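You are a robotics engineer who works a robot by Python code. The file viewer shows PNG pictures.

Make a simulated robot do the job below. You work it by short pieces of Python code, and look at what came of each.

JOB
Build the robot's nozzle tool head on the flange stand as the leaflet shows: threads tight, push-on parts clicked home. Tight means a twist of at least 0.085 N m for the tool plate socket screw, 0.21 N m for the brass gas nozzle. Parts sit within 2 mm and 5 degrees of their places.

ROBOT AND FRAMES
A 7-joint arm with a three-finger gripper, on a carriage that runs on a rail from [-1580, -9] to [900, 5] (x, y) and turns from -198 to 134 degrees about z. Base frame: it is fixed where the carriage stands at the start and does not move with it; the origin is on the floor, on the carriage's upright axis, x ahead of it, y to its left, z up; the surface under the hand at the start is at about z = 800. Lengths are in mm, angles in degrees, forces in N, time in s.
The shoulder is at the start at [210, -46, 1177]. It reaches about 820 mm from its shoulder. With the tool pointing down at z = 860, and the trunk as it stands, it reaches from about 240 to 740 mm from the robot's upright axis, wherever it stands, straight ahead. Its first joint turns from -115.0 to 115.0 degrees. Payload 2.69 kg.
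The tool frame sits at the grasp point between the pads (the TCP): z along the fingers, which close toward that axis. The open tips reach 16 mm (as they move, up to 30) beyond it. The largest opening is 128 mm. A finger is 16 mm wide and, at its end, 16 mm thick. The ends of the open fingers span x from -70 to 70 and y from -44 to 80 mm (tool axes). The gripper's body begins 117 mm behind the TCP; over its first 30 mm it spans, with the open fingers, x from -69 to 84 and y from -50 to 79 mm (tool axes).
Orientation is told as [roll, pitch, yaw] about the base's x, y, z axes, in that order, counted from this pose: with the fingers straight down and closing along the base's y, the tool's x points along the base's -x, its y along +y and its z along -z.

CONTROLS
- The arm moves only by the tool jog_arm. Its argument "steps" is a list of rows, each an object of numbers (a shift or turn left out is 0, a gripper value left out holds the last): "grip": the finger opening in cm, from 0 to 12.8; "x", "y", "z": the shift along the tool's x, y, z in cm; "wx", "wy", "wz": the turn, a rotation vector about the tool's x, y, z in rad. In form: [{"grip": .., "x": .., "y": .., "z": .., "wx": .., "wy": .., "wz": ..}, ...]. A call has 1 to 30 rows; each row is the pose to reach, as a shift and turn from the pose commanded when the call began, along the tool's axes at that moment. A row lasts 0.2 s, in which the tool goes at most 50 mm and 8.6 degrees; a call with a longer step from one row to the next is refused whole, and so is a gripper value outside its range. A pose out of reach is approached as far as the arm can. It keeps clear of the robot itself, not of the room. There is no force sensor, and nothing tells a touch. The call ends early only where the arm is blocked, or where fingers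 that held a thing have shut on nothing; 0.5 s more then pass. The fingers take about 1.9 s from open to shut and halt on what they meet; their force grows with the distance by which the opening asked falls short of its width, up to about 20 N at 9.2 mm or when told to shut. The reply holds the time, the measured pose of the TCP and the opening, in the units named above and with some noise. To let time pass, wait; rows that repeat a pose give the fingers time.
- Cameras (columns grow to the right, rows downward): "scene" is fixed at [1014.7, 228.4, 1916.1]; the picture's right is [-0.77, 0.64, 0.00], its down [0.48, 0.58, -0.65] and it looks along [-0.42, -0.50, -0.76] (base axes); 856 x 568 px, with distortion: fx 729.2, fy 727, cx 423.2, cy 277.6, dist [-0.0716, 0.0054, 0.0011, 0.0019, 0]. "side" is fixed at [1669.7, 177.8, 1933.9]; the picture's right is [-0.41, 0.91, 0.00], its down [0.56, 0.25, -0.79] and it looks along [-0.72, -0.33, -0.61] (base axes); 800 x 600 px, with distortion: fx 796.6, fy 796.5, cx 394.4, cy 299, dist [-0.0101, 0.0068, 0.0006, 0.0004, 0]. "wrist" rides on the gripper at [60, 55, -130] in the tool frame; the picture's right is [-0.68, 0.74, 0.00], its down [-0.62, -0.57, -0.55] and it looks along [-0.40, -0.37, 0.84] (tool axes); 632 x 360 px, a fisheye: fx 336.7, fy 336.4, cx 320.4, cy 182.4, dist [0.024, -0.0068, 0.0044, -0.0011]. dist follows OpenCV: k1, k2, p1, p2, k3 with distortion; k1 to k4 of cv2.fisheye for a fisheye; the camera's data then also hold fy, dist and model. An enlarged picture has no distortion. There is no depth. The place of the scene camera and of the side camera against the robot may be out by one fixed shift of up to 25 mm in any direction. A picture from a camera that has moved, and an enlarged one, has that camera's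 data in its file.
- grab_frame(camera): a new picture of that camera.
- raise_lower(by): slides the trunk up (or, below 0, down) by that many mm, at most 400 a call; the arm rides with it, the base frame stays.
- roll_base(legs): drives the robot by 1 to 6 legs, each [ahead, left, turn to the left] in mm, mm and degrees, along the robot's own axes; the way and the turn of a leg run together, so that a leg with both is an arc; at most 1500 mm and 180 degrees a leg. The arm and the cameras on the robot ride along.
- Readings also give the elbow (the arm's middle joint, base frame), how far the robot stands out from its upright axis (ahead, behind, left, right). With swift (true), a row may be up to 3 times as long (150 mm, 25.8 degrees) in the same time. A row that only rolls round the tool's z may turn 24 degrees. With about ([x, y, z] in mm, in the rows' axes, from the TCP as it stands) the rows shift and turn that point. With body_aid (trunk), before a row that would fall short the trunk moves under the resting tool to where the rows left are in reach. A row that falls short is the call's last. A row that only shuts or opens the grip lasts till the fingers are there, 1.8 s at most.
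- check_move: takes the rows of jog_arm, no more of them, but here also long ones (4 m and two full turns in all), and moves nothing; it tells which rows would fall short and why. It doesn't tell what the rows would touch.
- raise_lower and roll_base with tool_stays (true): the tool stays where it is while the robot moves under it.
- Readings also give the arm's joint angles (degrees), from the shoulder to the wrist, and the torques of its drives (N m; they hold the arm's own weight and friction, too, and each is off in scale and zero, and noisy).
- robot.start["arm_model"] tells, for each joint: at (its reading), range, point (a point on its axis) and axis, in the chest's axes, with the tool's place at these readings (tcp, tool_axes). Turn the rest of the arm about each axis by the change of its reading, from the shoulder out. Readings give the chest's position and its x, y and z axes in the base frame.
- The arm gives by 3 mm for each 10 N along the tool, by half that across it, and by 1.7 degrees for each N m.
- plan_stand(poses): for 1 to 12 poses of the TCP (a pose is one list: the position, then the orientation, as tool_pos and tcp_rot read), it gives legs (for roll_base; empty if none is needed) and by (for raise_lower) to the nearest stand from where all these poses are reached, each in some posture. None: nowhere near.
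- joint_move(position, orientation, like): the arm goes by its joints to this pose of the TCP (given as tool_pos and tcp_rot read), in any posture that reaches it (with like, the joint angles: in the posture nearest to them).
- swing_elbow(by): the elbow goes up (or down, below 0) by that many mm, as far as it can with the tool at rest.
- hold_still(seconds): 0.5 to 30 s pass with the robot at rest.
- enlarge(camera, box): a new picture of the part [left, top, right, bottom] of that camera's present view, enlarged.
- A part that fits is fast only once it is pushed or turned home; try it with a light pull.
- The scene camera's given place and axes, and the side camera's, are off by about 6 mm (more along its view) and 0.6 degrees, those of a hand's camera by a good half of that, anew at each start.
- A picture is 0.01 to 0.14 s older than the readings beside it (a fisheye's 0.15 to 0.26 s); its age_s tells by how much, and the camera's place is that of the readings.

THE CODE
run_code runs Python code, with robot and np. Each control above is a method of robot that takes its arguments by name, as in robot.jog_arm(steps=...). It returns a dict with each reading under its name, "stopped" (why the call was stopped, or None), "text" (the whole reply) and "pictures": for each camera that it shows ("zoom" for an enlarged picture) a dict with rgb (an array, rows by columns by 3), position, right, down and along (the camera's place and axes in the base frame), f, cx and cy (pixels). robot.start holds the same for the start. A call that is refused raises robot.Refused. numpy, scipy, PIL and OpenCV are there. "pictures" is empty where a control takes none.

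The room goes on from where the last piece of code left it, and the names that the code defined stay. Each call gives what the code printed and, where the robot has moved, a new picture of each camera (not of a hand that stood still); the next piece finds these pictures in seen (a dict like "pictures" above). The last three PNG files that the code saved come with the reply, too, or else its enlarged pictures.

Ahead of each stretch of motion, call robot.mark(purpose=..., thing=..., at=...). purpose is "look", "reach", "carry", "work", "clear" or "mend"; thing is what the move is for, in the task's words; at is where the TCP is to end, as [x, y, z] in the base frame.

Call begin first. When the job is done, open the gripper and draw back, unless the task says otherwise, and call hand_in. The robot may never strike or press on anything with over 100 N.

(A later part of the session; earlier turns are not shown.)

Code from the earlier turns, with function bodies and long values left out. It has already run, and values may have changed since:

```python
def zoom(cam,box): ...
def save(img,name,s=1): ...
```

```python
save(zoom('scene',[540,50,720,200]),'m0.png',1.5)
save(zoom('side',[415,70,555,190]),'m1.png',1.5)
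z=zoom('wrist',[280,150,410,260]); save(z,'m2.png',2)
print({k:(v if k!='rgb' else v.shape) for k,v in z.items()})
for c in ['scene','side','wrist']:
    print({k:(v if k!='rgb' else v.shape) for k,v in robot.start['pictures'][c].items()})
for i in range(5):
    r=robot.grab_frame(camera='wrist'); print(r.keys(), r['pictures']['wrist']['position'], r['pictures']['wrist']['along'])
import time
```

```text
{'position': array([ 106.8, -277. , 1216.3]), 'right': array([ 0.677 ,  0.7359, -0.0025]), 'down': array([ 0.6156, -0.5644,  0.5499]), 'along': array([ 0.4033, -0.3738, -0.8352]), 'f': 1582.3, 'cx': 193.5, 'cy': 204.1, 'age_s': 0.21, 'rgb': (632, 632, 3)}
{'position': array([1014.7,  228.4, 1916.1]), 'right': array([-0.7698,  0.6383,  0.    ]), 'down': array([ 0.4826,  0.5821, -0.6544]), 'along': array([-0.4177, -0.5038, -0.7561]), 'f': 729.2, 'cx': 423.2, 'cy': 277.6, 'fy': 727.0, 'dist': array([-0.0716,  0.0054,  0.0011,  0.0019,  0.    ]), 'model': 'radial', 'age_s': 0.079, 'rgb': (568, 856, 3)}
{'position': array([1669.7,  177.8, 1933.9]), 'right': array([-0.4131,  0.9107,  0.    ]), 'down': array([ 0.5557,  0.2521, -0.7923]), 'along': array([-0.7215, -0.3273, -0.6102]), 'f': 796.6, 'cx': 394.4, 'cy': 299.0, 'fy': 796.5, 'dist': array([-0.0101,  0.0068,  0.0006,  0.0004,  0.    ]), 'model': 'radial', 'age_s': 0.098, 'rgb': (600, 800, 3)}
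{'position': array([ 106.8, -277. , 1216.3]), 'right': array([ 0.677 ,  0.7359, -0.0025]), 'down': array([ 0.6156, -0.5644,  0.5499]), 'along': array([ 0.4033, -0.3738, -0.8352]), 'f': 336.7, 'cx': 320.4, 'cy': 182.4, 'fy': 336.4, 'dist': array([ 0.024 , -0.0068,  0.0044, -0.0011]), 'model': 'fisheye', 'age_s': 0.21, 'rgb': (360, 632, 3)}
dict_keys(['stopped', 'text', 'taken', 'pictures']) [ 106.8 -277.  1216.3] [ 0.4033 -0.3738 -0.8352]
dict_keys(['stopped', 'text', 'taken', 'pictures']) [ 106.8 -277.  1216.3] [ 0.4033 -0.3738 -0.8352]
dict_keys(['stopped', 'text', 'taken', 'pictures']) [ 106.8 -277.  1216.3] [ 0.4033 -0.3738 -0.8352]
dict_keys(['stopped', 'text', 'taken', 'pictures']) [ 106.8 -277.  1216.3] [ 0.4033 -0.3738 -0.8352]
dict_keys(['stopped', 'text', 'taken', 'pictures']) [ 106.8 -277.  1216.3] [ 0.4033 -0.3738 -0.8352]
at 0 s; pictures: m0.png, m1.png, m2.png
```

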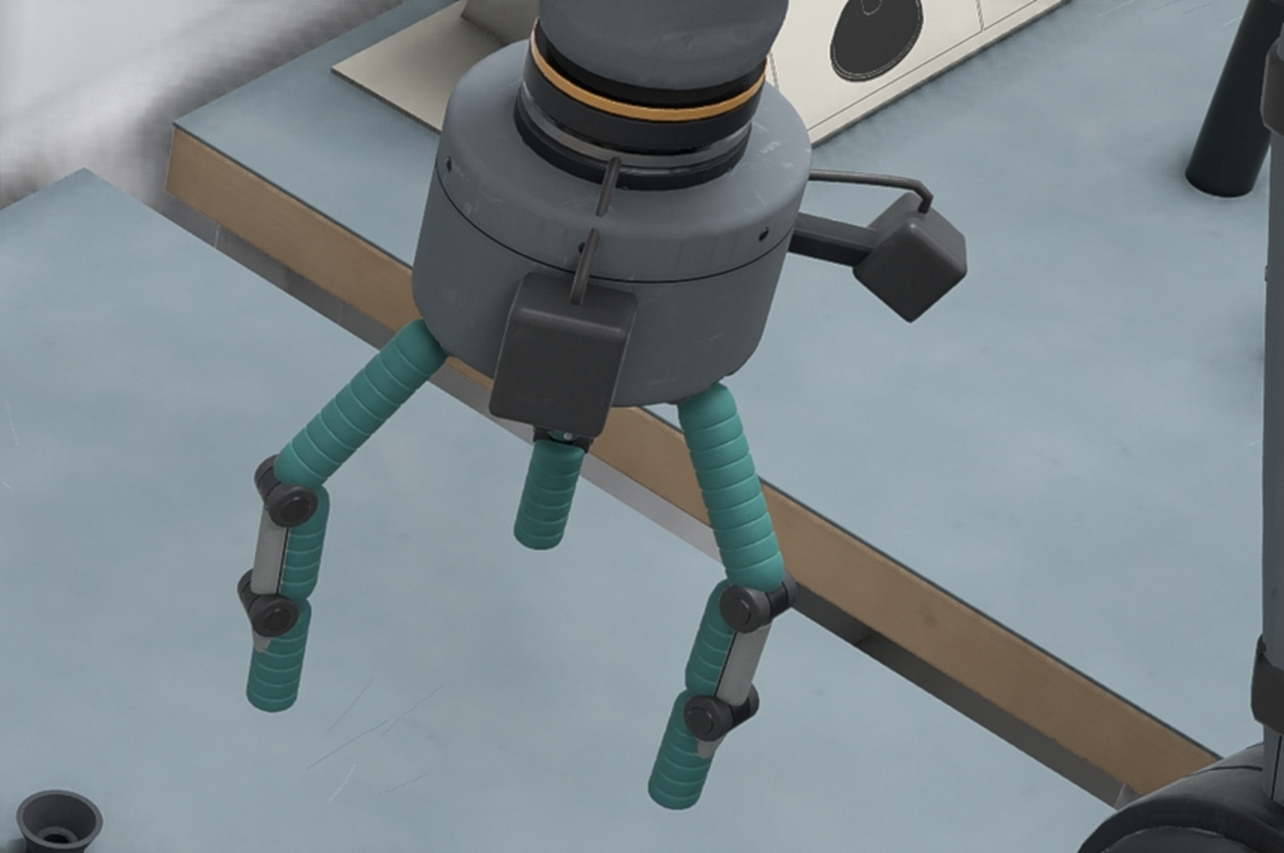

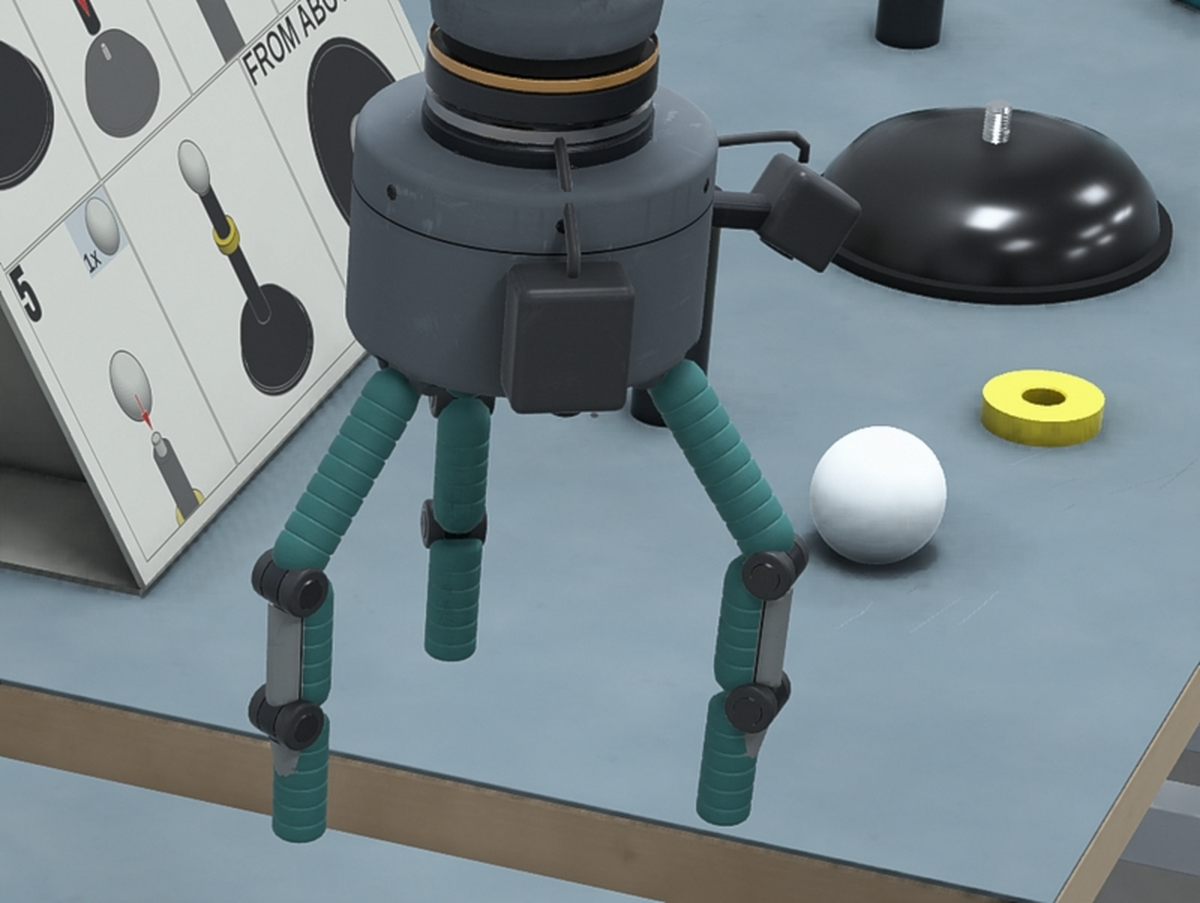

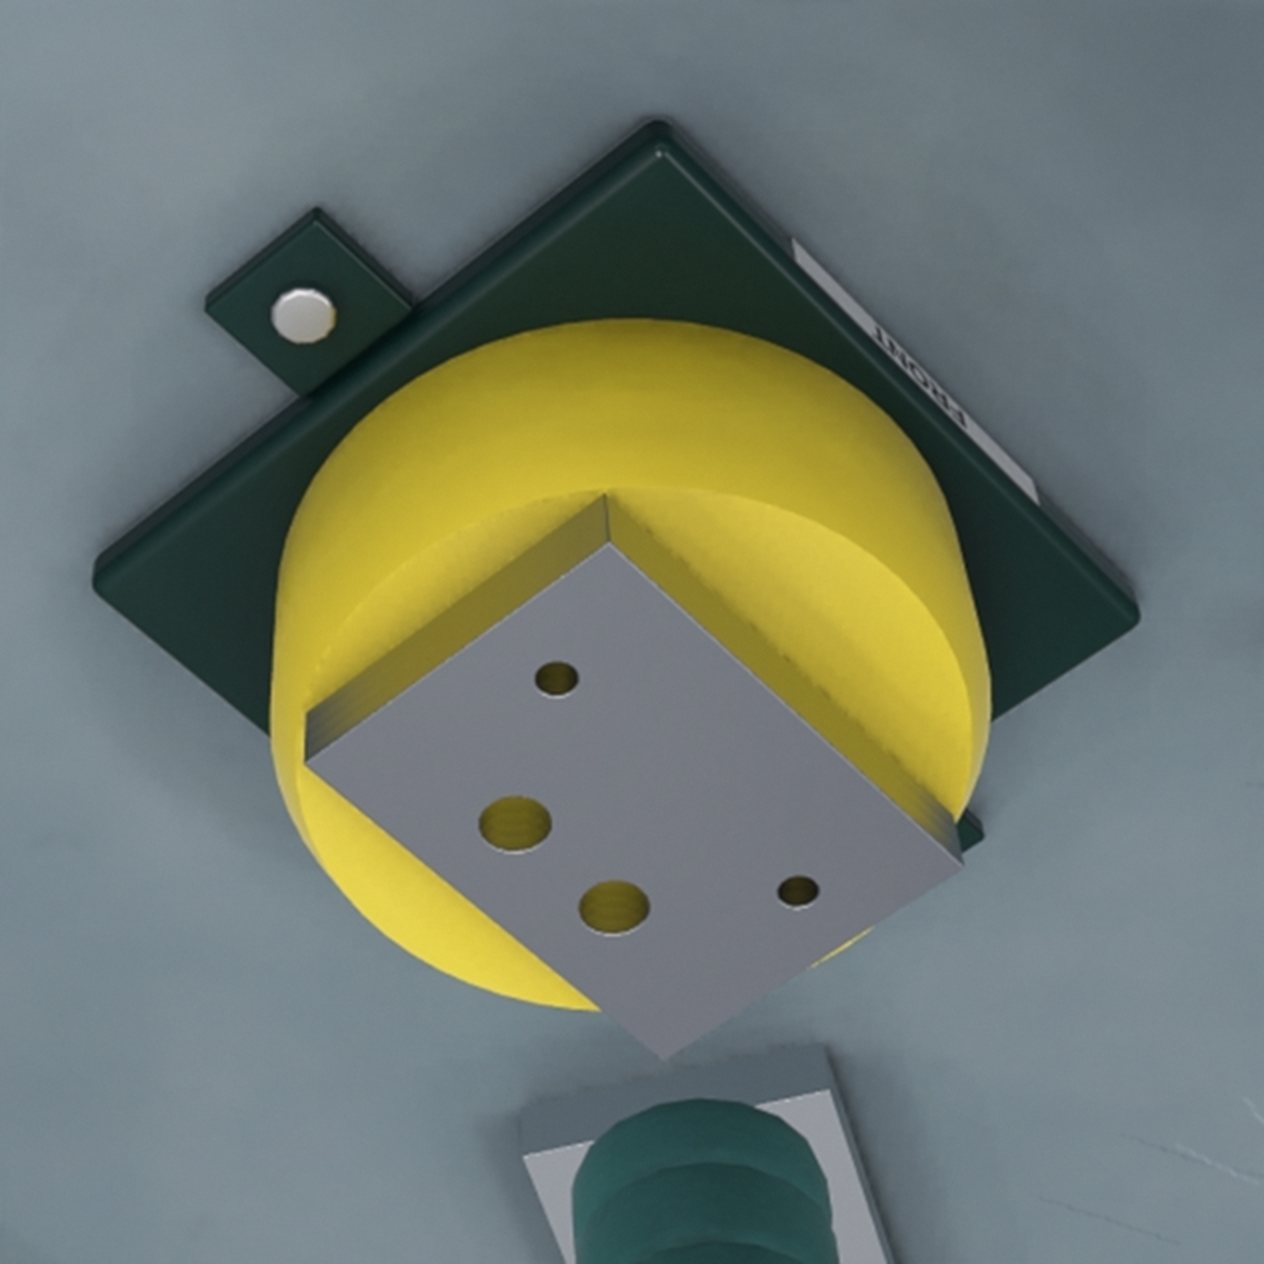

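```python
from scipy.spatial.transform import Rotation as Rot
from scipy.optimize import least_squares
from scipy import ndimage as ndi
np.set_printoptions(precision=2,suppress=True,linewidth=160)
def camR(p):
    M=np.array([p['right'],p['down'],p['along']]).T
    u,s,vt=np.linalg.svd(M); return u@vt
def proj(p,P):
    P=np.atleast_2d(P).astype(float)
    c=(P-p['position'])@camR(p)
    x=c[:,0]/c[:,2]; y=c[:,1]/c[:,2]
    if p.get('model')=='radial':
        k1,k2,p1,p2,k3=p['dist']; r2=x*x+y*y; d=1+k1*r2+k2*r2**2+k3*r2**3
        x,y=x*d+2*p1*x*y+p2*(r2+2*x*x), y*d+p1*(r2+2*y*y)+2*p2*x*y
    elif p.get('model')=='fisheye':
        rr=np.hypot(c[:,0],c[:,1]); th=np.arctan2(rr,c[:,2]); k=p['dist']
        td=th*(1+k[0]*th**2+k[1]*th**4+k[2]*th**6+k[3]*th**8)
        x,y=c[:,0]/rr*td,c[:,1]/rr*td
    return np.c_[p['f']*x+p['cx'],p.get('fy',p['f'])*y+p['cy']]
def ray(p,uv):
    uv=np.atleast_2d(uv).astype(float)
    d=np.c_[(uv[:,0]-p['cx'])/p['f'],(uv[:,1]-p['cy'])/p['f'],np.ones(len(uv))]@camR(p).T
    return d/np.linalg.norm(d,axis=1)[:,None]
def onz(p,uv,z):
    d=ray(p,uv); t=(z-p['position'][2])/d[:,2]; return p['position']+d*t[:,None]
def tri(obs):
    A=np.zeros((3,3)); b=np.zeros(3)
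    for p,uv in obs:
        d=ray(p,uv)[0]; M=np.eye(3)-np.outer(d,d); A+=M; b+=M@p['position']
    P=np.linalg.solve(A,b)
    e=[np.linalg.norm(np.cross(ray(p,uv)[0],P-p['position'])) for p,uv in obs]
    return P,np.array(e)
sA,sB,sC,sD,sE,sF=[zoom('scene',b) for b in [[410,220,540,320],[280,250,420,340],[340,310,490,420],[445,165,565,245],[530,215,630,295],[240,320,370,460]]]
dA,dB,dC=[zoom('side',b) for b in [[335,215,470,325],[320,310,450,420],[225,295,355,405]]]
wA=z
def u(x,y,s=1.5): return ((x+.5)/s-.5,(y+.5)/s-.5)
rough={
'H1':[(sA,u(521,312)),(dA,u(375,537)),(wA,u(614,907,2))],
'H2':[(sA,u(593,267)),(dA,u(409,494)),(wA,u(515,824,2))],
'S1':[(sA,u(532,401)),(dA,u(423,588)),(wA,u(798,892,2))],
'S2':[(sA,u(709,289)),(dA,u(505,484)),(wA,u(556,679,2))],
'c1':[(sA,u(552,482)),(dA,u(474,633)),(wA,u(962,865,2))],
'c2':[(sA,u(812,316)),(dA,u(592,478)),(wA,u(609,542,2))],
'c3':[(sA,u(643,175)),(dA,u(407,430)),(wA,u(305,763,2))],
'c4':[(sA,u(383,336)),(dA,u(282,581)),(wA,u(665,1060,2))],
'pH1':[(sB,u(770,396)),(dC,u(734,306))],
'pH2':[(sB,u(667,415)),(dC,u(665,341))],
'pS1':[(sB,u(823,306)),(dC,u(735,242))],
'pS2':[(sB,u(575,352)),(dC,u(567,325))],
'pc1':[(sB,u(1179,170)),(dC,u(940,86))],
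'pc2':[(sB,u(1239,359)),(dC,u(1064,183))],
'pc2b':[(sB,u(1239,394)),(dC,u(1065,217))],
'pc3':[(sB,u(116,573)),(dC,u(308,563))],
'pc4':[(sB,u(81,373)),(dC,u(189,454))],
'stud':[(sB,u(1094,230)),(dC,u(926,120))],
'ringK':[(sB,u(386,387)),(dC,u(450,376))],
'ringB':[(sB,u(178,425)),(dC,u(304,447))],
'dow1':[(sC,u(1032,64)),(dB,u(746,97))],
'dow2':[(sC,u(933,480)),(dB,u(864,396))],
'scr1':[(sC,u(1079,390)),(dB,u(939,300))],
'scr2':[(sF,u(387,70)),(dC,u(199,716))],
'r1':[(sC,u(737,349)),(dB,u(624,381))],
'r2':[(sC,u(604,440)),(dB,u(557,478))],
'r3':[(sC,u(467,534)),(dB,u(488,578))],
'r4':[(sC,u(327,630)),(dB,u(416,682))],
'blue':[(sD,u(187,308)),(dA,u(144,210))],
'black':[(sD,u(477,137)),(dA,u(254,85))],
'noz':[(sD,u(681,542)),(dA,u(519,252))],
'cupK':[(sD,u(871,308)),(dA,u(521,135))],
'cupW':[(sE,u(716,203)),(dA,u(1034,242))],
'wash':[(sE,u(442,716)),(dA,u(1035,546))],
}
P0={}
for k,o in rough.items():
    P,e=tri(o[:2]); P0[k]=P; print(k,P,e, tri(o) if len(o)>2 else '')
```

```text
H1 [ 325.81 -482.87  837.46] [2.02 2.02] (array([ 355.8 , -463.33,  870.72]), array([8.53, 7.85, 3.79]))
H2 [ 302.91 -482.96  837.35] [1.95 1.95] (array([ 334.03, -463.19,  871.06]), array([8.61, 7.84, 3.86]))
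S1 [ 342.9  -459.79  838.09] [2.01 2.01] (array([ 371.59, -441.62,  870.53]), array([8.33, 7.73, 3.99]))
S2 [ 286.01 -460.54  836.53] [2.05 2.05] (array([ 318.18, -441.36,  870.85]), array([8.75, 7.93, 4.23]))
c1 [ 356.05 -438.02  838.17] [2.1 2.1] (array([ 383.78, -420.99,  870.  ]), array([8.2 , 7.67, 4.17]))
c2 [ 273.07 -438.85  836.47] [1.9 1.9] (array([ 305.48, -420.64,  870.61]), array([8.71, 7.75, 4.5 ]))
c3 [ 272.83 -498.06  836.28] [2.3 2.3] (array([ 305.74, -477.36,  870.93]), array([8.85, 8.1 , 4.02]))
c4 [ 356.39 -497.27  838.24] [2.07 2.07] (array([ 384.59, -477.84,  870.53]), array([8.34, 7.8 , 3.68]))
pH1 [ 510.15 -565.45  792.09] [1.85 1.85] 
pH2 [ 530.9  -575.13  792.38] [1.97 1.97] 
pS1 [ 485.28 -579.26  791.37] [1.92 1.92] 
pS2 [ 535.83 -602.79  792.21] [1.99 1.99] 
pc1 [ 397.66 -562.09  788.93] [1.85 1.85] 
pc2 [ 422.93 -509.6   789.57] [1.9 1.9] 
pc2b [ 422.85 -509.84  777.2 ] [1.91 1.91] 
pc3 [ 648.41 -613.46  794.41] [1.92 1.92] 
pc4 [ 623.21 -666.66  792.67] [2.13 2.13] 
stud [ 433.89 -546.41  808.11] [2.14 2.14] 
ringK [ 578.02 -612.64  803.43] [1.93 1.93] 
ringB [ 618.93 -632.12  803.97] [1.9 1.9] 
dow1 [ 407.73 -375.58  809.8 ] [1.7 1.7] 
dow2 [ 508.53 -297.77  811.86] [1.69 1.69] 
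scr1 [ 464.73 -295.18  810.79] [1.78 1.78] 
scr2 [ 726.24 -593.    815.3 ] [1.71 1.71] 
r1 [ 513.26 -363.52  796.68] [1.7 1.7] 
r2 [ 554.71 -363.32  797.18] [1.71 1.71] 
r3 [ 596.56 -362.75  798.35] [1.68 1.68] 
r4 [ 637.91 -362.54  798.88] [1.66 1.66] 
blue [ 197.83 -622.33  834.  ] [2.46 2.46] 
black [ 109.02 -629.1   826.09] [2.5 2.5] 
noz [ 161.14 -513.19  826.18] [2.29 2.29] 
cupK [  53.84 -561.47  792.81] [2.37 2.37] 
cupW [  42.52 -389.08  791.66] [2.04 2.04] 
wash [ 175.71 -337.03  777.75] [1.84 1.84]
at 0 s; pictures: 032_zoom.png, 033_zoom.png, 034_zoom.png
```

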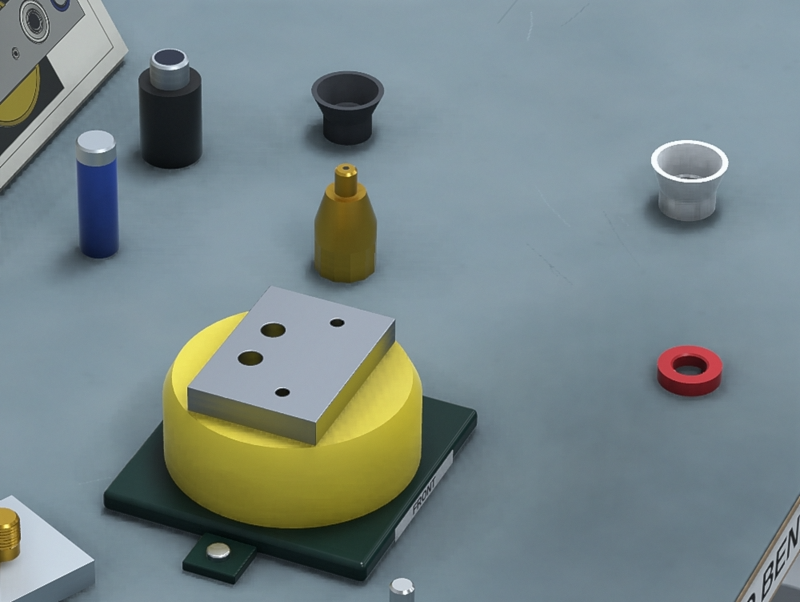

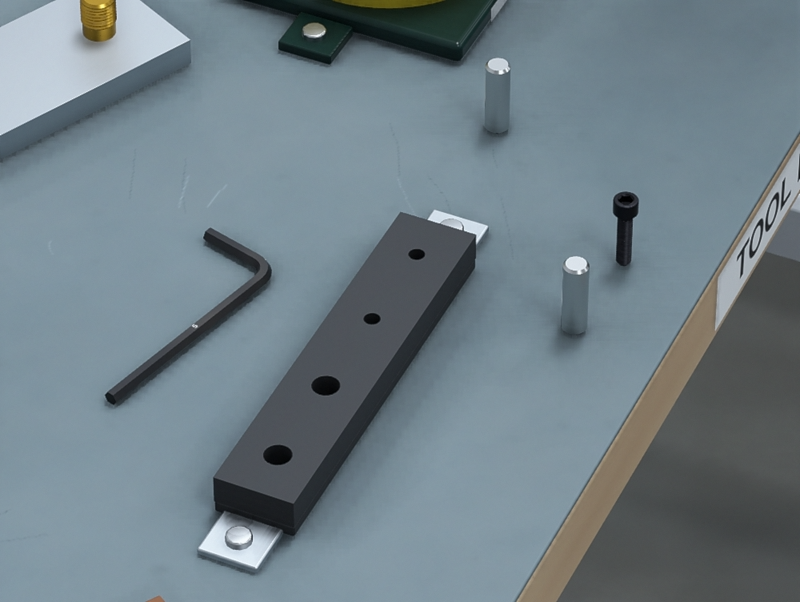

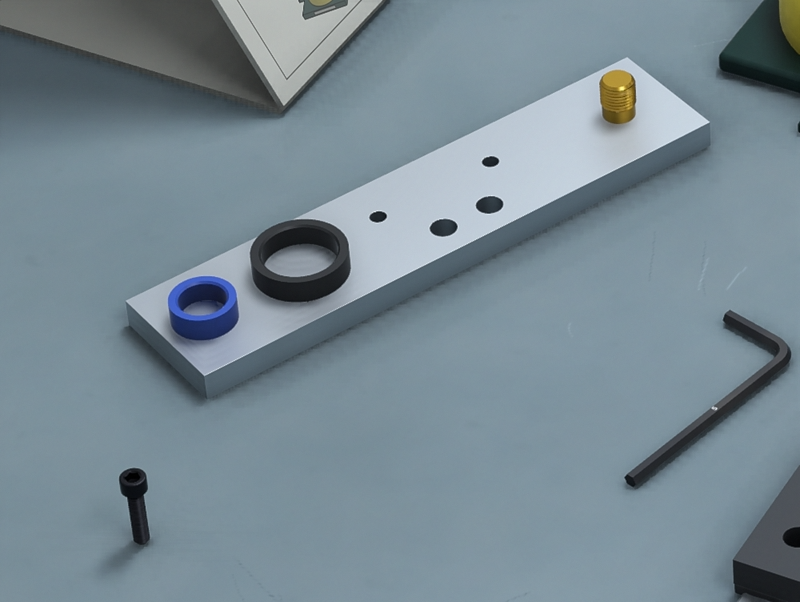

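```python
wB=zoom('wrist',[150,130,280,250]); wC=zoom('wrist',[225,10,380,110]); wD=zoom('wrist',[410,185,530,315])
save(wB,'m0.png',2);save(wC,'m1.png',2);save(wD,'m2.png',2)
for z in (wB,wC,wD): print({k:(v if k!='rgb' else v.shape) for k,v in z.items()})
```

```text
{'position': array([ 106.8, -277. , 1216.3]), 'right': array([ 0.68,  0.74, -0.  ]), 'down': array([ 0.62, -0.56,  0.55]), 'along': array([ 0.4 , -0.37, -0.84]), 'f': 1443.5, 'cx': 806.0, 'cy': 279.1, 'age_s': 0.21, 'rgb': (632, 632, 3)}
{'position': array([ 106.8, -277. , 1216.3]), 'right': array([ 0.68,  0.74, -0.  ]), 'down': array([ 0.62, -0.56,  0.55]), 'along': array([ 0.4 , -0.37, -0.84]), 'f': 1232.2, 'cx': 391.3, 'cy': 804.7, 'age_s': 0.21, 'rgb': (632, 632, 3)}
{'position': array([ 106.8, -277. , 1216.3]), 'right': array([ 0.68,  0.74, -0.  ]), 'down': array([ 0.62, -0.56,  0.55]), 'along': array([ 0.4 , -0.37, -0.84]), 'f': 1312.3, 'cx': -357.2, 'cy': -2.5, 'age_s': 0.21, 'rgb': (632, 632, 3)}
at 0 s; pictures: m0.png, m1.png, m2.png
```

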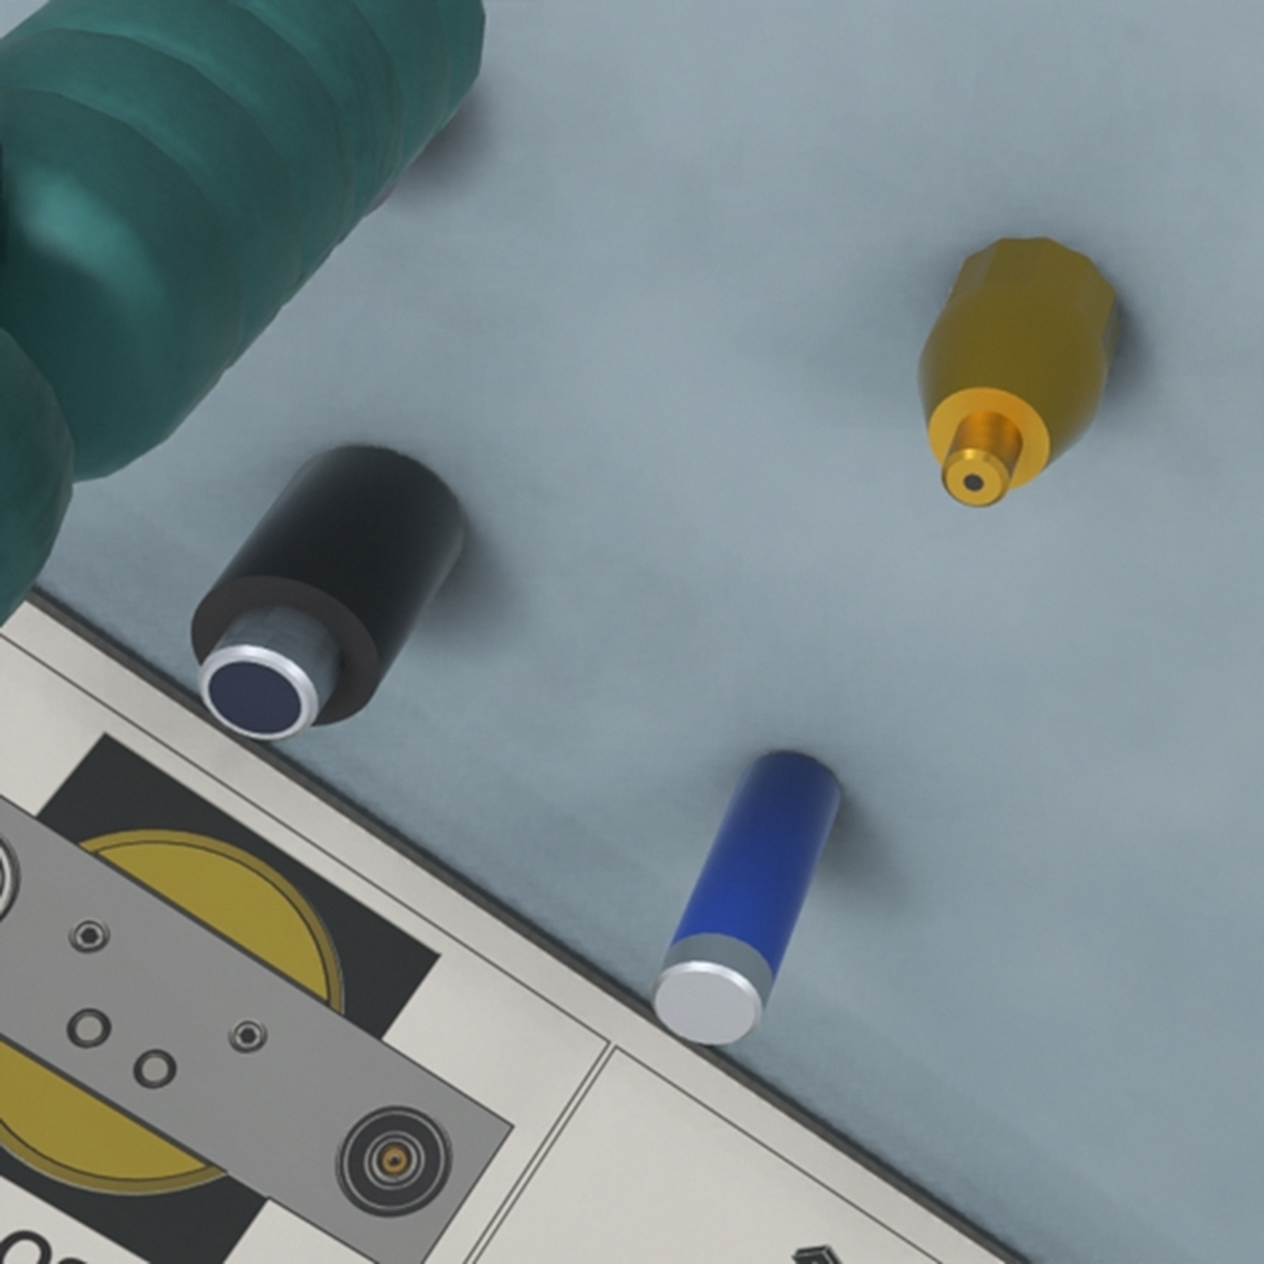

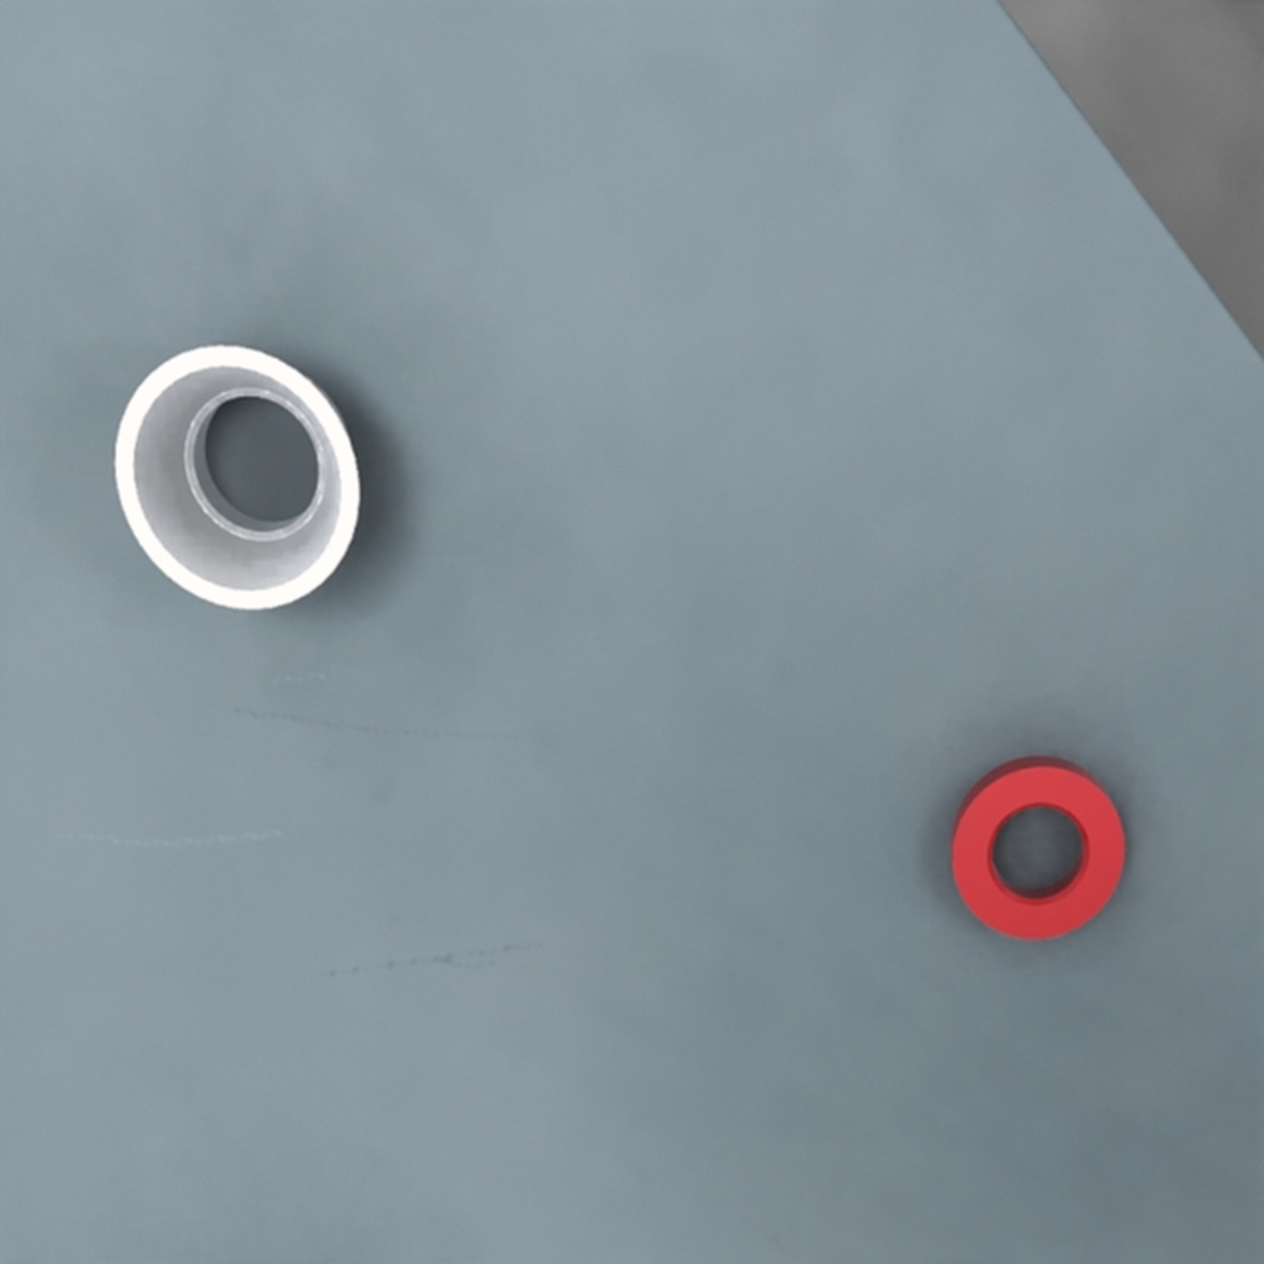

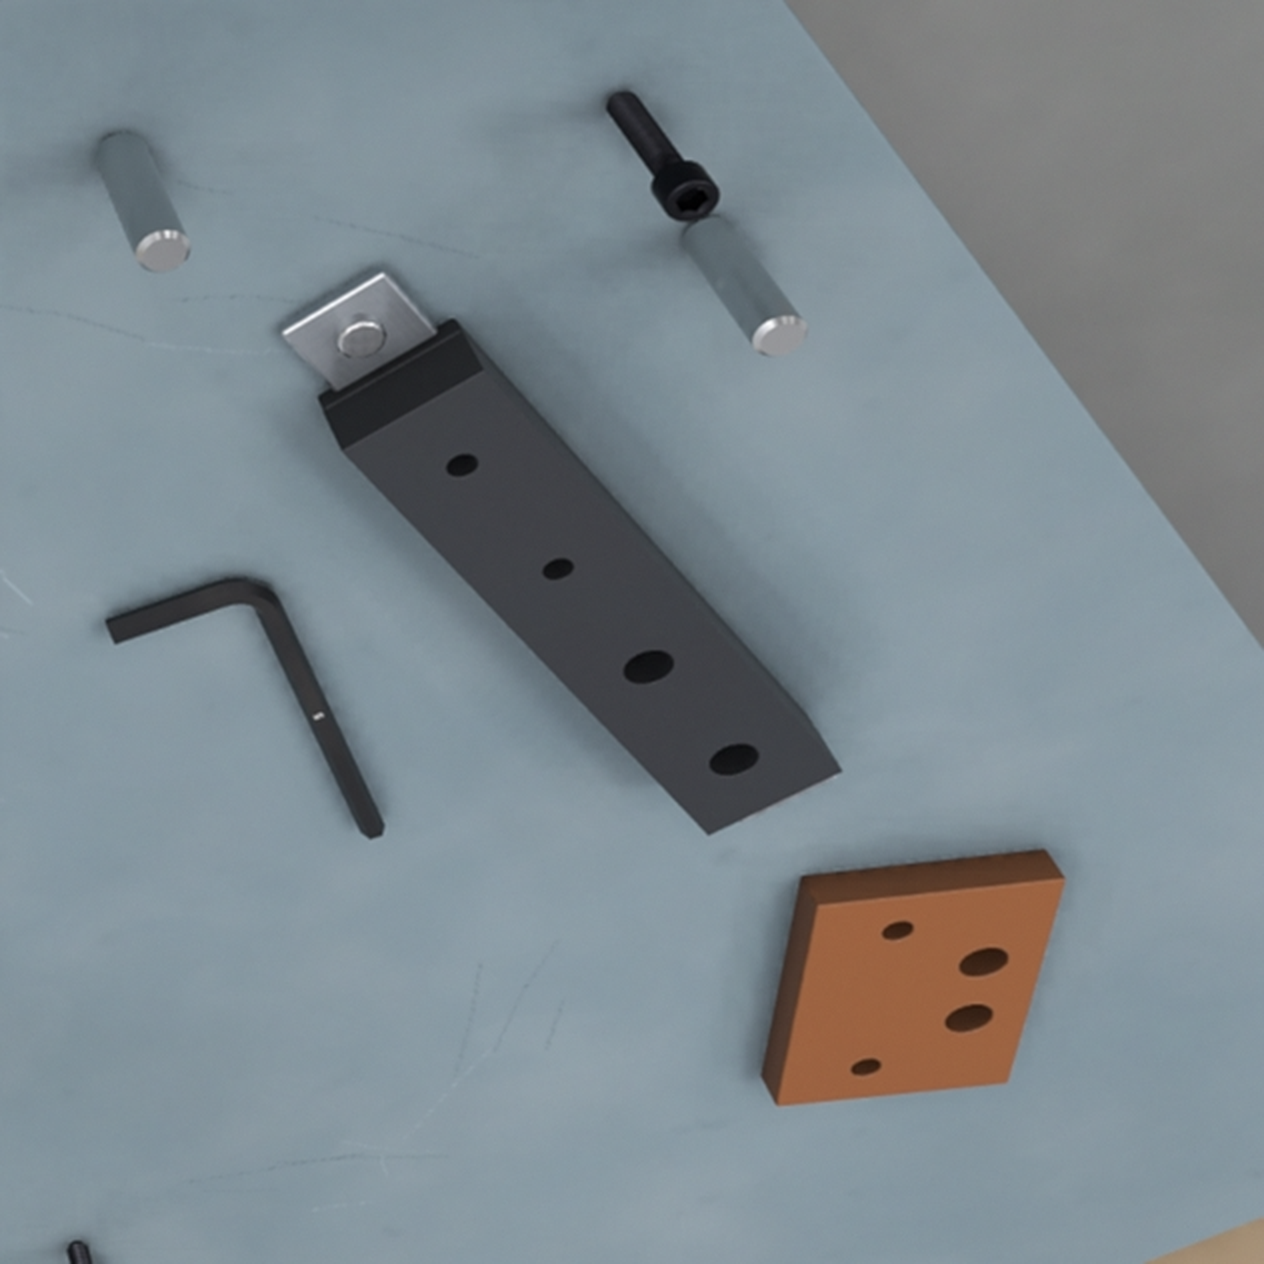

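```python
dD=zoom('side',[280,395,400,485]); save(dD,'m0.png',1.5)
sG=zoom('scene',[545,115,670,198]); dG=zoom('side',[425,105,535,187]); save(sG,'m1.png',1.5); save(dG,'m2.png',1.5)
rough['noz'].append((wB,u(973,482,2))); rough['black'].append((wB,u(254,697,2))); rough['blue'].append((wB,u(706,1007,2)))
rough['cupW'].append((wC,u(238,479,2))); rough['wash'].append((wC,u(1038,853,2)))
for k,xy in dict(dow1=(163,253),dow2=(781,338),scr1=(692,201),r1=(462,465),r2=(558,568),r3=(648,666),r4=(734,759)).items(): rough[k].append((wD,u(*xy,2)))
rough['kS1']=[(sF,u(793,629)),(wD,u(898,930,2))]
rough['kS2']=[(sF,u(598,650)),(wD,u(866,1067,2))]
rough['kH1']=[(sF,u(738,705)),(wD,u(984,961,2))]
rough['kH2']=[(sF,u(658,714)),(wD,u(969,1018,2))]
rough['kc1']=[(sF,u(836,563)),(wD,u(818,905,2))]
rough['kc2']=[(sF,u(846,740)),(wD,u(1065,878,2))]
rough['kc3']=[(sF,u(553,772)),(wD,u(1008,1081,2))]
rough['kc4']=[(sF,u(551,595)),(wD,u(778,1105,2))]
```

```text
at 0 s; pictures: m0.png, m1.png, m2.png
```

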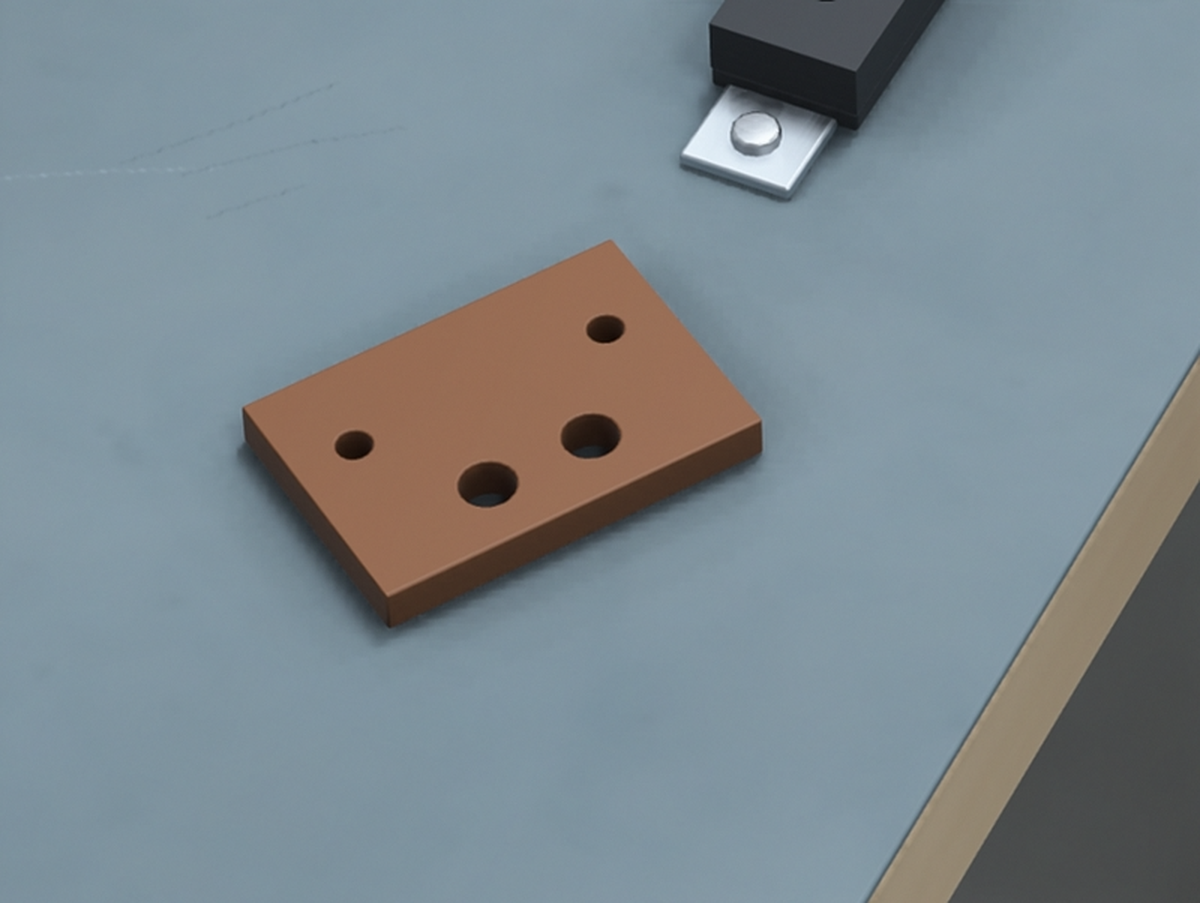

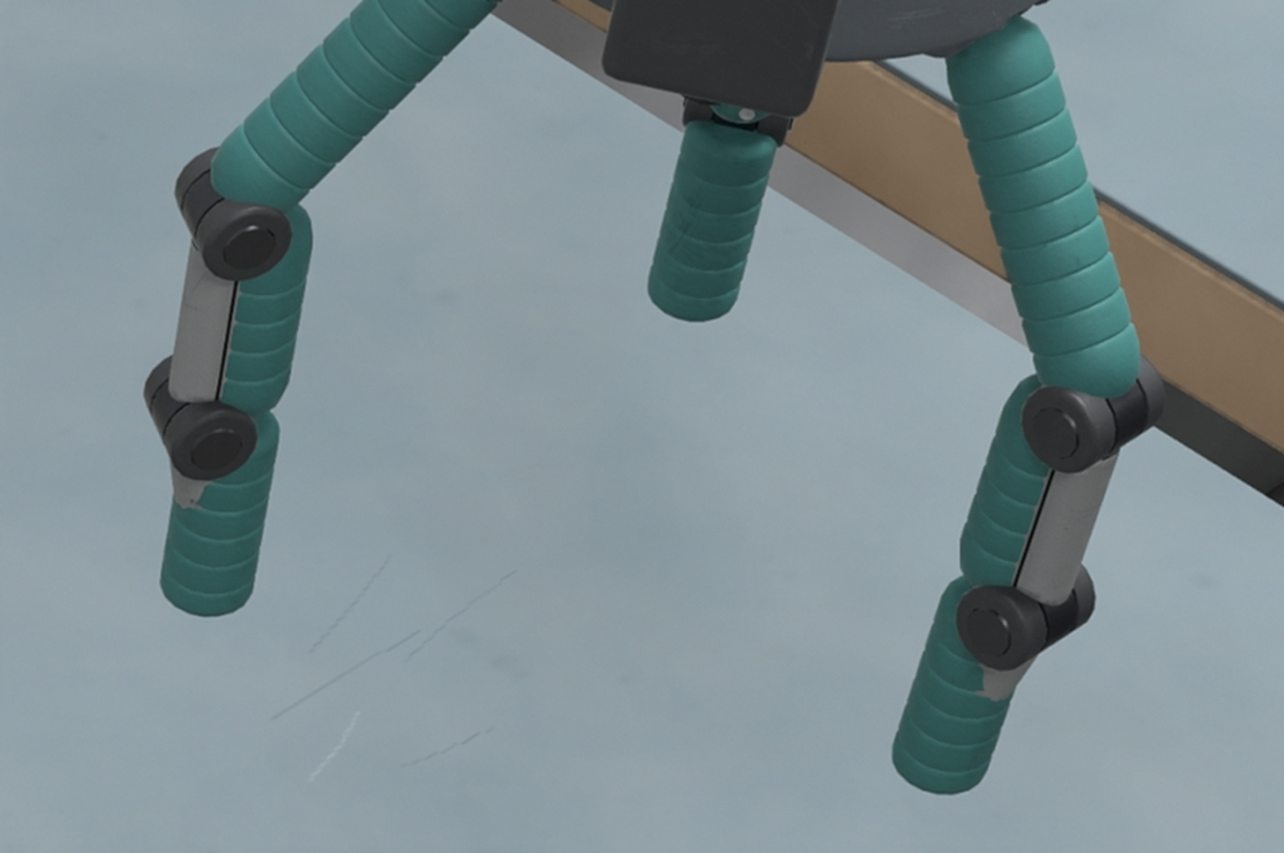

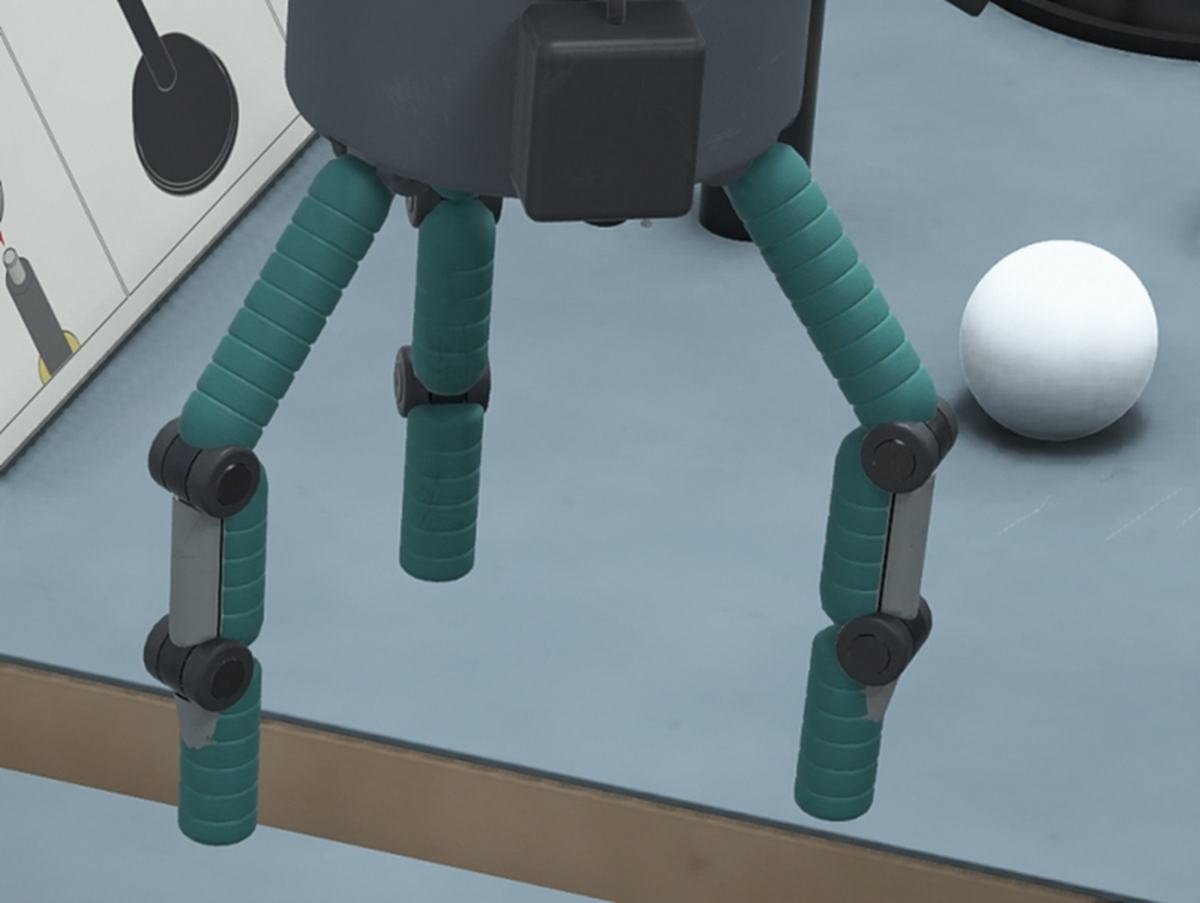

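```python
for k,xy in dict(kS1=(605,328),kS2=(354,444),kH1=(590,436),kH2=(488,484),kc1=(611,239),kc2=(762,421),kc3=(389,596),kc4=(243,408)).items(): rough[k].append((dD,u(*xy)))
RD=np.diag([-1.,1,-1])
def R_of(rpy): return Rot.from_euler('xyz',rpy,degrees=True).as_matrix()@RD
def rpy_of(R): return Rot.from_matrix(R@RD).as_euler('xyz',degrees=True)
ST=robot.start
pw=ST['pictures']['wrist']
R0=R_of(ST['tcp_rot']); T0=np.array(ST['tool_pos'])
HE_t=R0.T@(pw['position']-T0); HE_R=R0.T@camR(pw); print(HE_t,'\n',np.round(HE_R.T,4).tolist())
NOM={c:(ST['pictures'][c]['position'].copy(),camR(ST['pictures'][c])) for c in ('scene','side')}
def which(p):
    for c in NOM:
        if np.linalg.norm(p['position']-NOM[c][0])<1: return c
    return 'wrist'
def nrm(p,uv): return np.array([(uv[0]-p['cx'])/p['f'],(uv[1]-p['cy'])/p['f'],1.])
VIEWS={0:(T0,R0)}
OBS=[] # name,cam,view,dir,sigma(rad)
for k,o in rough.items():
    for p,uv in o:
        d=nrm(p,uv); OBS.append([k,which(p),0,d/np.linalg.norm(d),0.7/p['f']])
TOOLOBS=[] # tool point, cam, view, dir, sigma
F=[np.array([-62.35,-36,16.]),np.array([62.35,-36,16.]),np.array([0,72,16.])]
for p,pts in ((sG,[(207,588),(693,294),(941,764)]),(dG,[(217,826),(437,563),(833,802)])):
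    for f_,xy in zip(F,pts):
        d=nrm(p,u(*xy)); TOOLOBS.append([f_,which(p),0,d/np.linalg.norm(d),2.5/p['f']])
LEVEL=[['H1','H2','S1','S2','c1','c2','c3','c4'],['pH1','pH2','pS1','pS2','pc1','pc2','pc3','pc4'],['r1','r2','r3','r4'],['dow1','dow2'],['scr1','scr2'],['kS1','kS2','kH1','kH2','kc1','kc2','kc3','kc4']]
def rv(v): return Rot.from_rotvec(np.radians(v)).as_matrix()
CAL={}
def BA(sp=0.3,sr=0.06,verbose=True):
    names=sorted({o[0] for o in OBS}); ni={n:i for i,n in enumerate(names)}
    vs=sorted(VIEWS); vi={v:i for i,v in enumerate(vs)}
    def unpack(x):
        cams={'scene':(NOM['scene'][0]+x[18:21]+x[0:3],rv(x[3:6])@NOM['scene'][1]),'side':(NOM['side'][0]+x[18:21]+x[6:9],rv(x[9:12])@NOM['side'][1])}
        he=(HE_t+x[12:15],rv(x[15:18])@HE_R)
        dv=x[21:21+6*len(vs)].reshape(-1,6)
        tools={v:(VIEWS[v][0]+dv[i,:3],rv(dv[i,3:])@VIEWS[v][1]) for v,i in vi.items()}
        return cams,he,dv,tools,x[21+6*len(vs):].reshape(-1,3)
    def res(x):
        cams,he,dv,tools,P=unpack(x)
        wc={v:(t+R@he[0],R@he[1]) for v,(t,R) in tools.items()}
        r=[]
        C=np.array([(wc[o[2]] if o[1]=='wrist' else cams[o[1]])[0] for o in OBS+TOOLOBS])
        RR=np.array([(wc[o[2]] if o[1]=='wrist' else cams[o[1]])[1] for o in OBS+TOOLOBS])
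        PP=np.array([P[ni[o[0]]] for o in OBS]+[tools[o[2]][0]+tools[o[2]][1]@o[0] for o in TOOLOBS])
        c=np.einsum('ni,nij->nj',PP-C,RR); c/=np.linalg.norm(c,axis=1)[:,None]
        r.append(((c-DD)/SS[:,None]).ravel())
        for g in LEVEL:
            zz=P[[ni[n] for n in g if n in ni],2]; r.append((zz-zz.mean())/0.05)
        r+= [x[0:3]/5,x[3:6]/.4,x[6:9]/5,x[9:12]/.4,x[12:15]/2.5,x[15:18]/.25,x[18:21]/13,(dv[:,:3]/sp).ravel(),(dv[:,3:]/sr).ravel()]
        return np.concatenate(r)
    DD=np.array([o[3] for o in OBS+TOOLOBS]); SS=np.array([o[4] for o in OBS+TOOLOBS])
    x0=np.r_[CAL.get('x',np.zeros(21))[:21],np.zeros(6*len(vs)),np.array([P0[n] for n in names]).ravel()]
    s=least_squares(res,x0,loss='soft_l1',f_scale=3,x_scale='jac')
    cams,he,dv,tools,P=unpack(s.x)
    sd=np.sqrt(np.diag(np.linalg.pinv(s.jac.T@s.jac)))
    CAL.update(x=s.x,cams=cams,he=he,tools=tools,dv=dv,sd=sd)
    for n in names: P0[n]=P[ni[n]]
    rr=np.linalg.norm(s.fun[:3*len(DD)].reshape(-1,3),axis=1)
    CAL['rr']=rr; CAL['psd']={n:sd[21+6*len(vs):].reshape(-1,3)[ni[n]] for n in names}
    if verbose:
        print('cams',s.x[:12],'shift',s.x[18:21],'\nhe',s.x[12:18],'sd',sd[12:18]); print('rms',np.sqrt((rr**2).mean()))
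        print('worst',[((OBS+TOOLOBS)[i][:3],round(rr[i],1)) for i in np.argsort(-rr)[:6]])
for k in rough:
    if k not in P0: P0[k]=tri(rough[k])[0]
BA()
for n in P0: print(n,P0[n],CAL['psd'][n])
```

```text
[  59.4    53.58 -128.89] 
 [[-0.677, 0.736, 0.0012], [-0.6156, -0.5654, -0.5489], [-0.4033, -0.3724, 0.8359]]
cams [ 3.33  0.19  0.41  0.11  0.06  0.32 -1.86 -1.65 -2.6   0.2   0.5   0.1 ] shift [  9.78 -10.16 -15.72] 
he [-1.21 -2.12  5.47  0.06  0.09  0.02] sd [1.44 0.96 1.26 0.13 0.1  0.15]
rms 0.503481111476642
worst [(['c3', 'side', 0], np.float64(1.5)), (['pc4', 'side', 0], np.float64(1.5)), (['kc2', 'wrist', 0], np.float64(1.1)), (['c2', 'scene', 0], np.float64(1.0)), (['c3', 'wrist', 0], np.float64(1.0)), (['kc2', 'scene', 0], np.float64(0.9))]
H1 [ 364.87 -472.16  859.07] [1.52 1.29 1.55]
H2 [ 342.79 -472.29  859.07] [1.49 1.26 1.55]
S1 [ 380.87 -450.12  859.07] [1.52 1.25 1.55]
S2 [ 326.74 -450.34  859.06] [1.45 1.19 1.55]
c1 [ 393.23 -429.11  859.06] [1.53 1.22 1.55]
c2 [ 313.87 -429.46  859.05] [1.42 1.13 1.55]
c3 [ 314.09 -486.82  859.05] [1.47 1.28 1.55]
c4 [ 394.01 -486.52  859.07] [1.57 1.36 1.55]
pH1 [ 541.36 -553.6   810.81] [2.   1.82 1.8 ]
pH2 [ 561.44 -563.08  810.81] [2.06 1.88 1.8 ]
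pS1 [ 517.66 -566.69  810.81] [1.96 1.83 1.8 ]
pS2 [ 566.5  -589.76  810.8 ] [2.1  1.97 1.8 ]
pc1 [ 433.95 -549.01  810.8 ] [1.78 1.66 1.8 ]
pc2 [ 457.74 -498.49  810.8 ] [1.77 1.53 1.8 ]
pc2b [ 457.6  -498.72  798.76] [1.82 1.61 1.94]
pc3 [ 675.07 -600.86  810.81] [2.41 2.19 1.8 ]
pc4 [ 651.66 -651.48  810.8 ] [2.4  2.32 1.8 ]
stud [ 468.17 -534.62  828.06] [1.86 1.71 1.85]
ringK [ 607.23 -599.61  820.93] [2.25 2.11 1.91]
ringB [ 646.84 -618.69  820.8 ] [2.38 2.23 1.93]
dow1 [ 442.37 -368.72  830.66] [1.62 1.23 1.66]
dow2 [ 538.64 -293.71  830.66] [1.85 1.35 1.67]
scr1 [ 496.7  -291.    830.68] [1.74 1.27 1.69]
scr2 [ 750.74 -580.91  830.67] [2.65 2.31 1.69]
r1 [ 543.65 -357.34  815.98] [1.88 1.41 1.74]
r2 [ 583.69 -357.14  815.98] [2.   1.49 1.74]
r3 [ 623.79 -356.95  815.98] [2.12 1.58 1.74]
r4 [ 663.86 -356.75  815.98] [2.24 1.66 1.74]
blue [ 242.58 -606.85  857.11] [1.59 1.62 1.62]
black [ 158.2  -612.59  851.24] [1.64 1.65 1.66]
noz [ 207.74 -500.66  851.12] [1.47 1.27 1.6 ]
cupK [ 106.94 -545.83  821.84] [1.97 1.62 1.98]
cupW [  97.01 -378.77  822.8 ] [1.54 1.04 1.72]
wash [ 221.93 -329.73  805.79] [1.38 0.96 1.72]
kS1 [ 758.17 -356.96  808.  ] [2.58 1.89 1.85]
kS2 [ 804.06 -385.81  808.  ] [2.74 2.02 1.85]
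kH1 [ 783.6  -346.83  807.99] [2.66 1.94 1.85]
kH2 [ 802.22 -358.49  808.  ] [2.73 1.99 1.85]
kc1 [ 736.87 -366.76  807.99] [2.51 1.85 1.85]
kc2 [ 766.63 -319.43  807.98] [2.6  1.88 1.85]
kc3 [ 834.03 -361.92  807.99] [2.84 2.07 1.85]
kc4 [ 804.81 -409.05  807.99] [2.75 2.06 1.85]
at 0 s; pictures: none, as the robot has not moved
```

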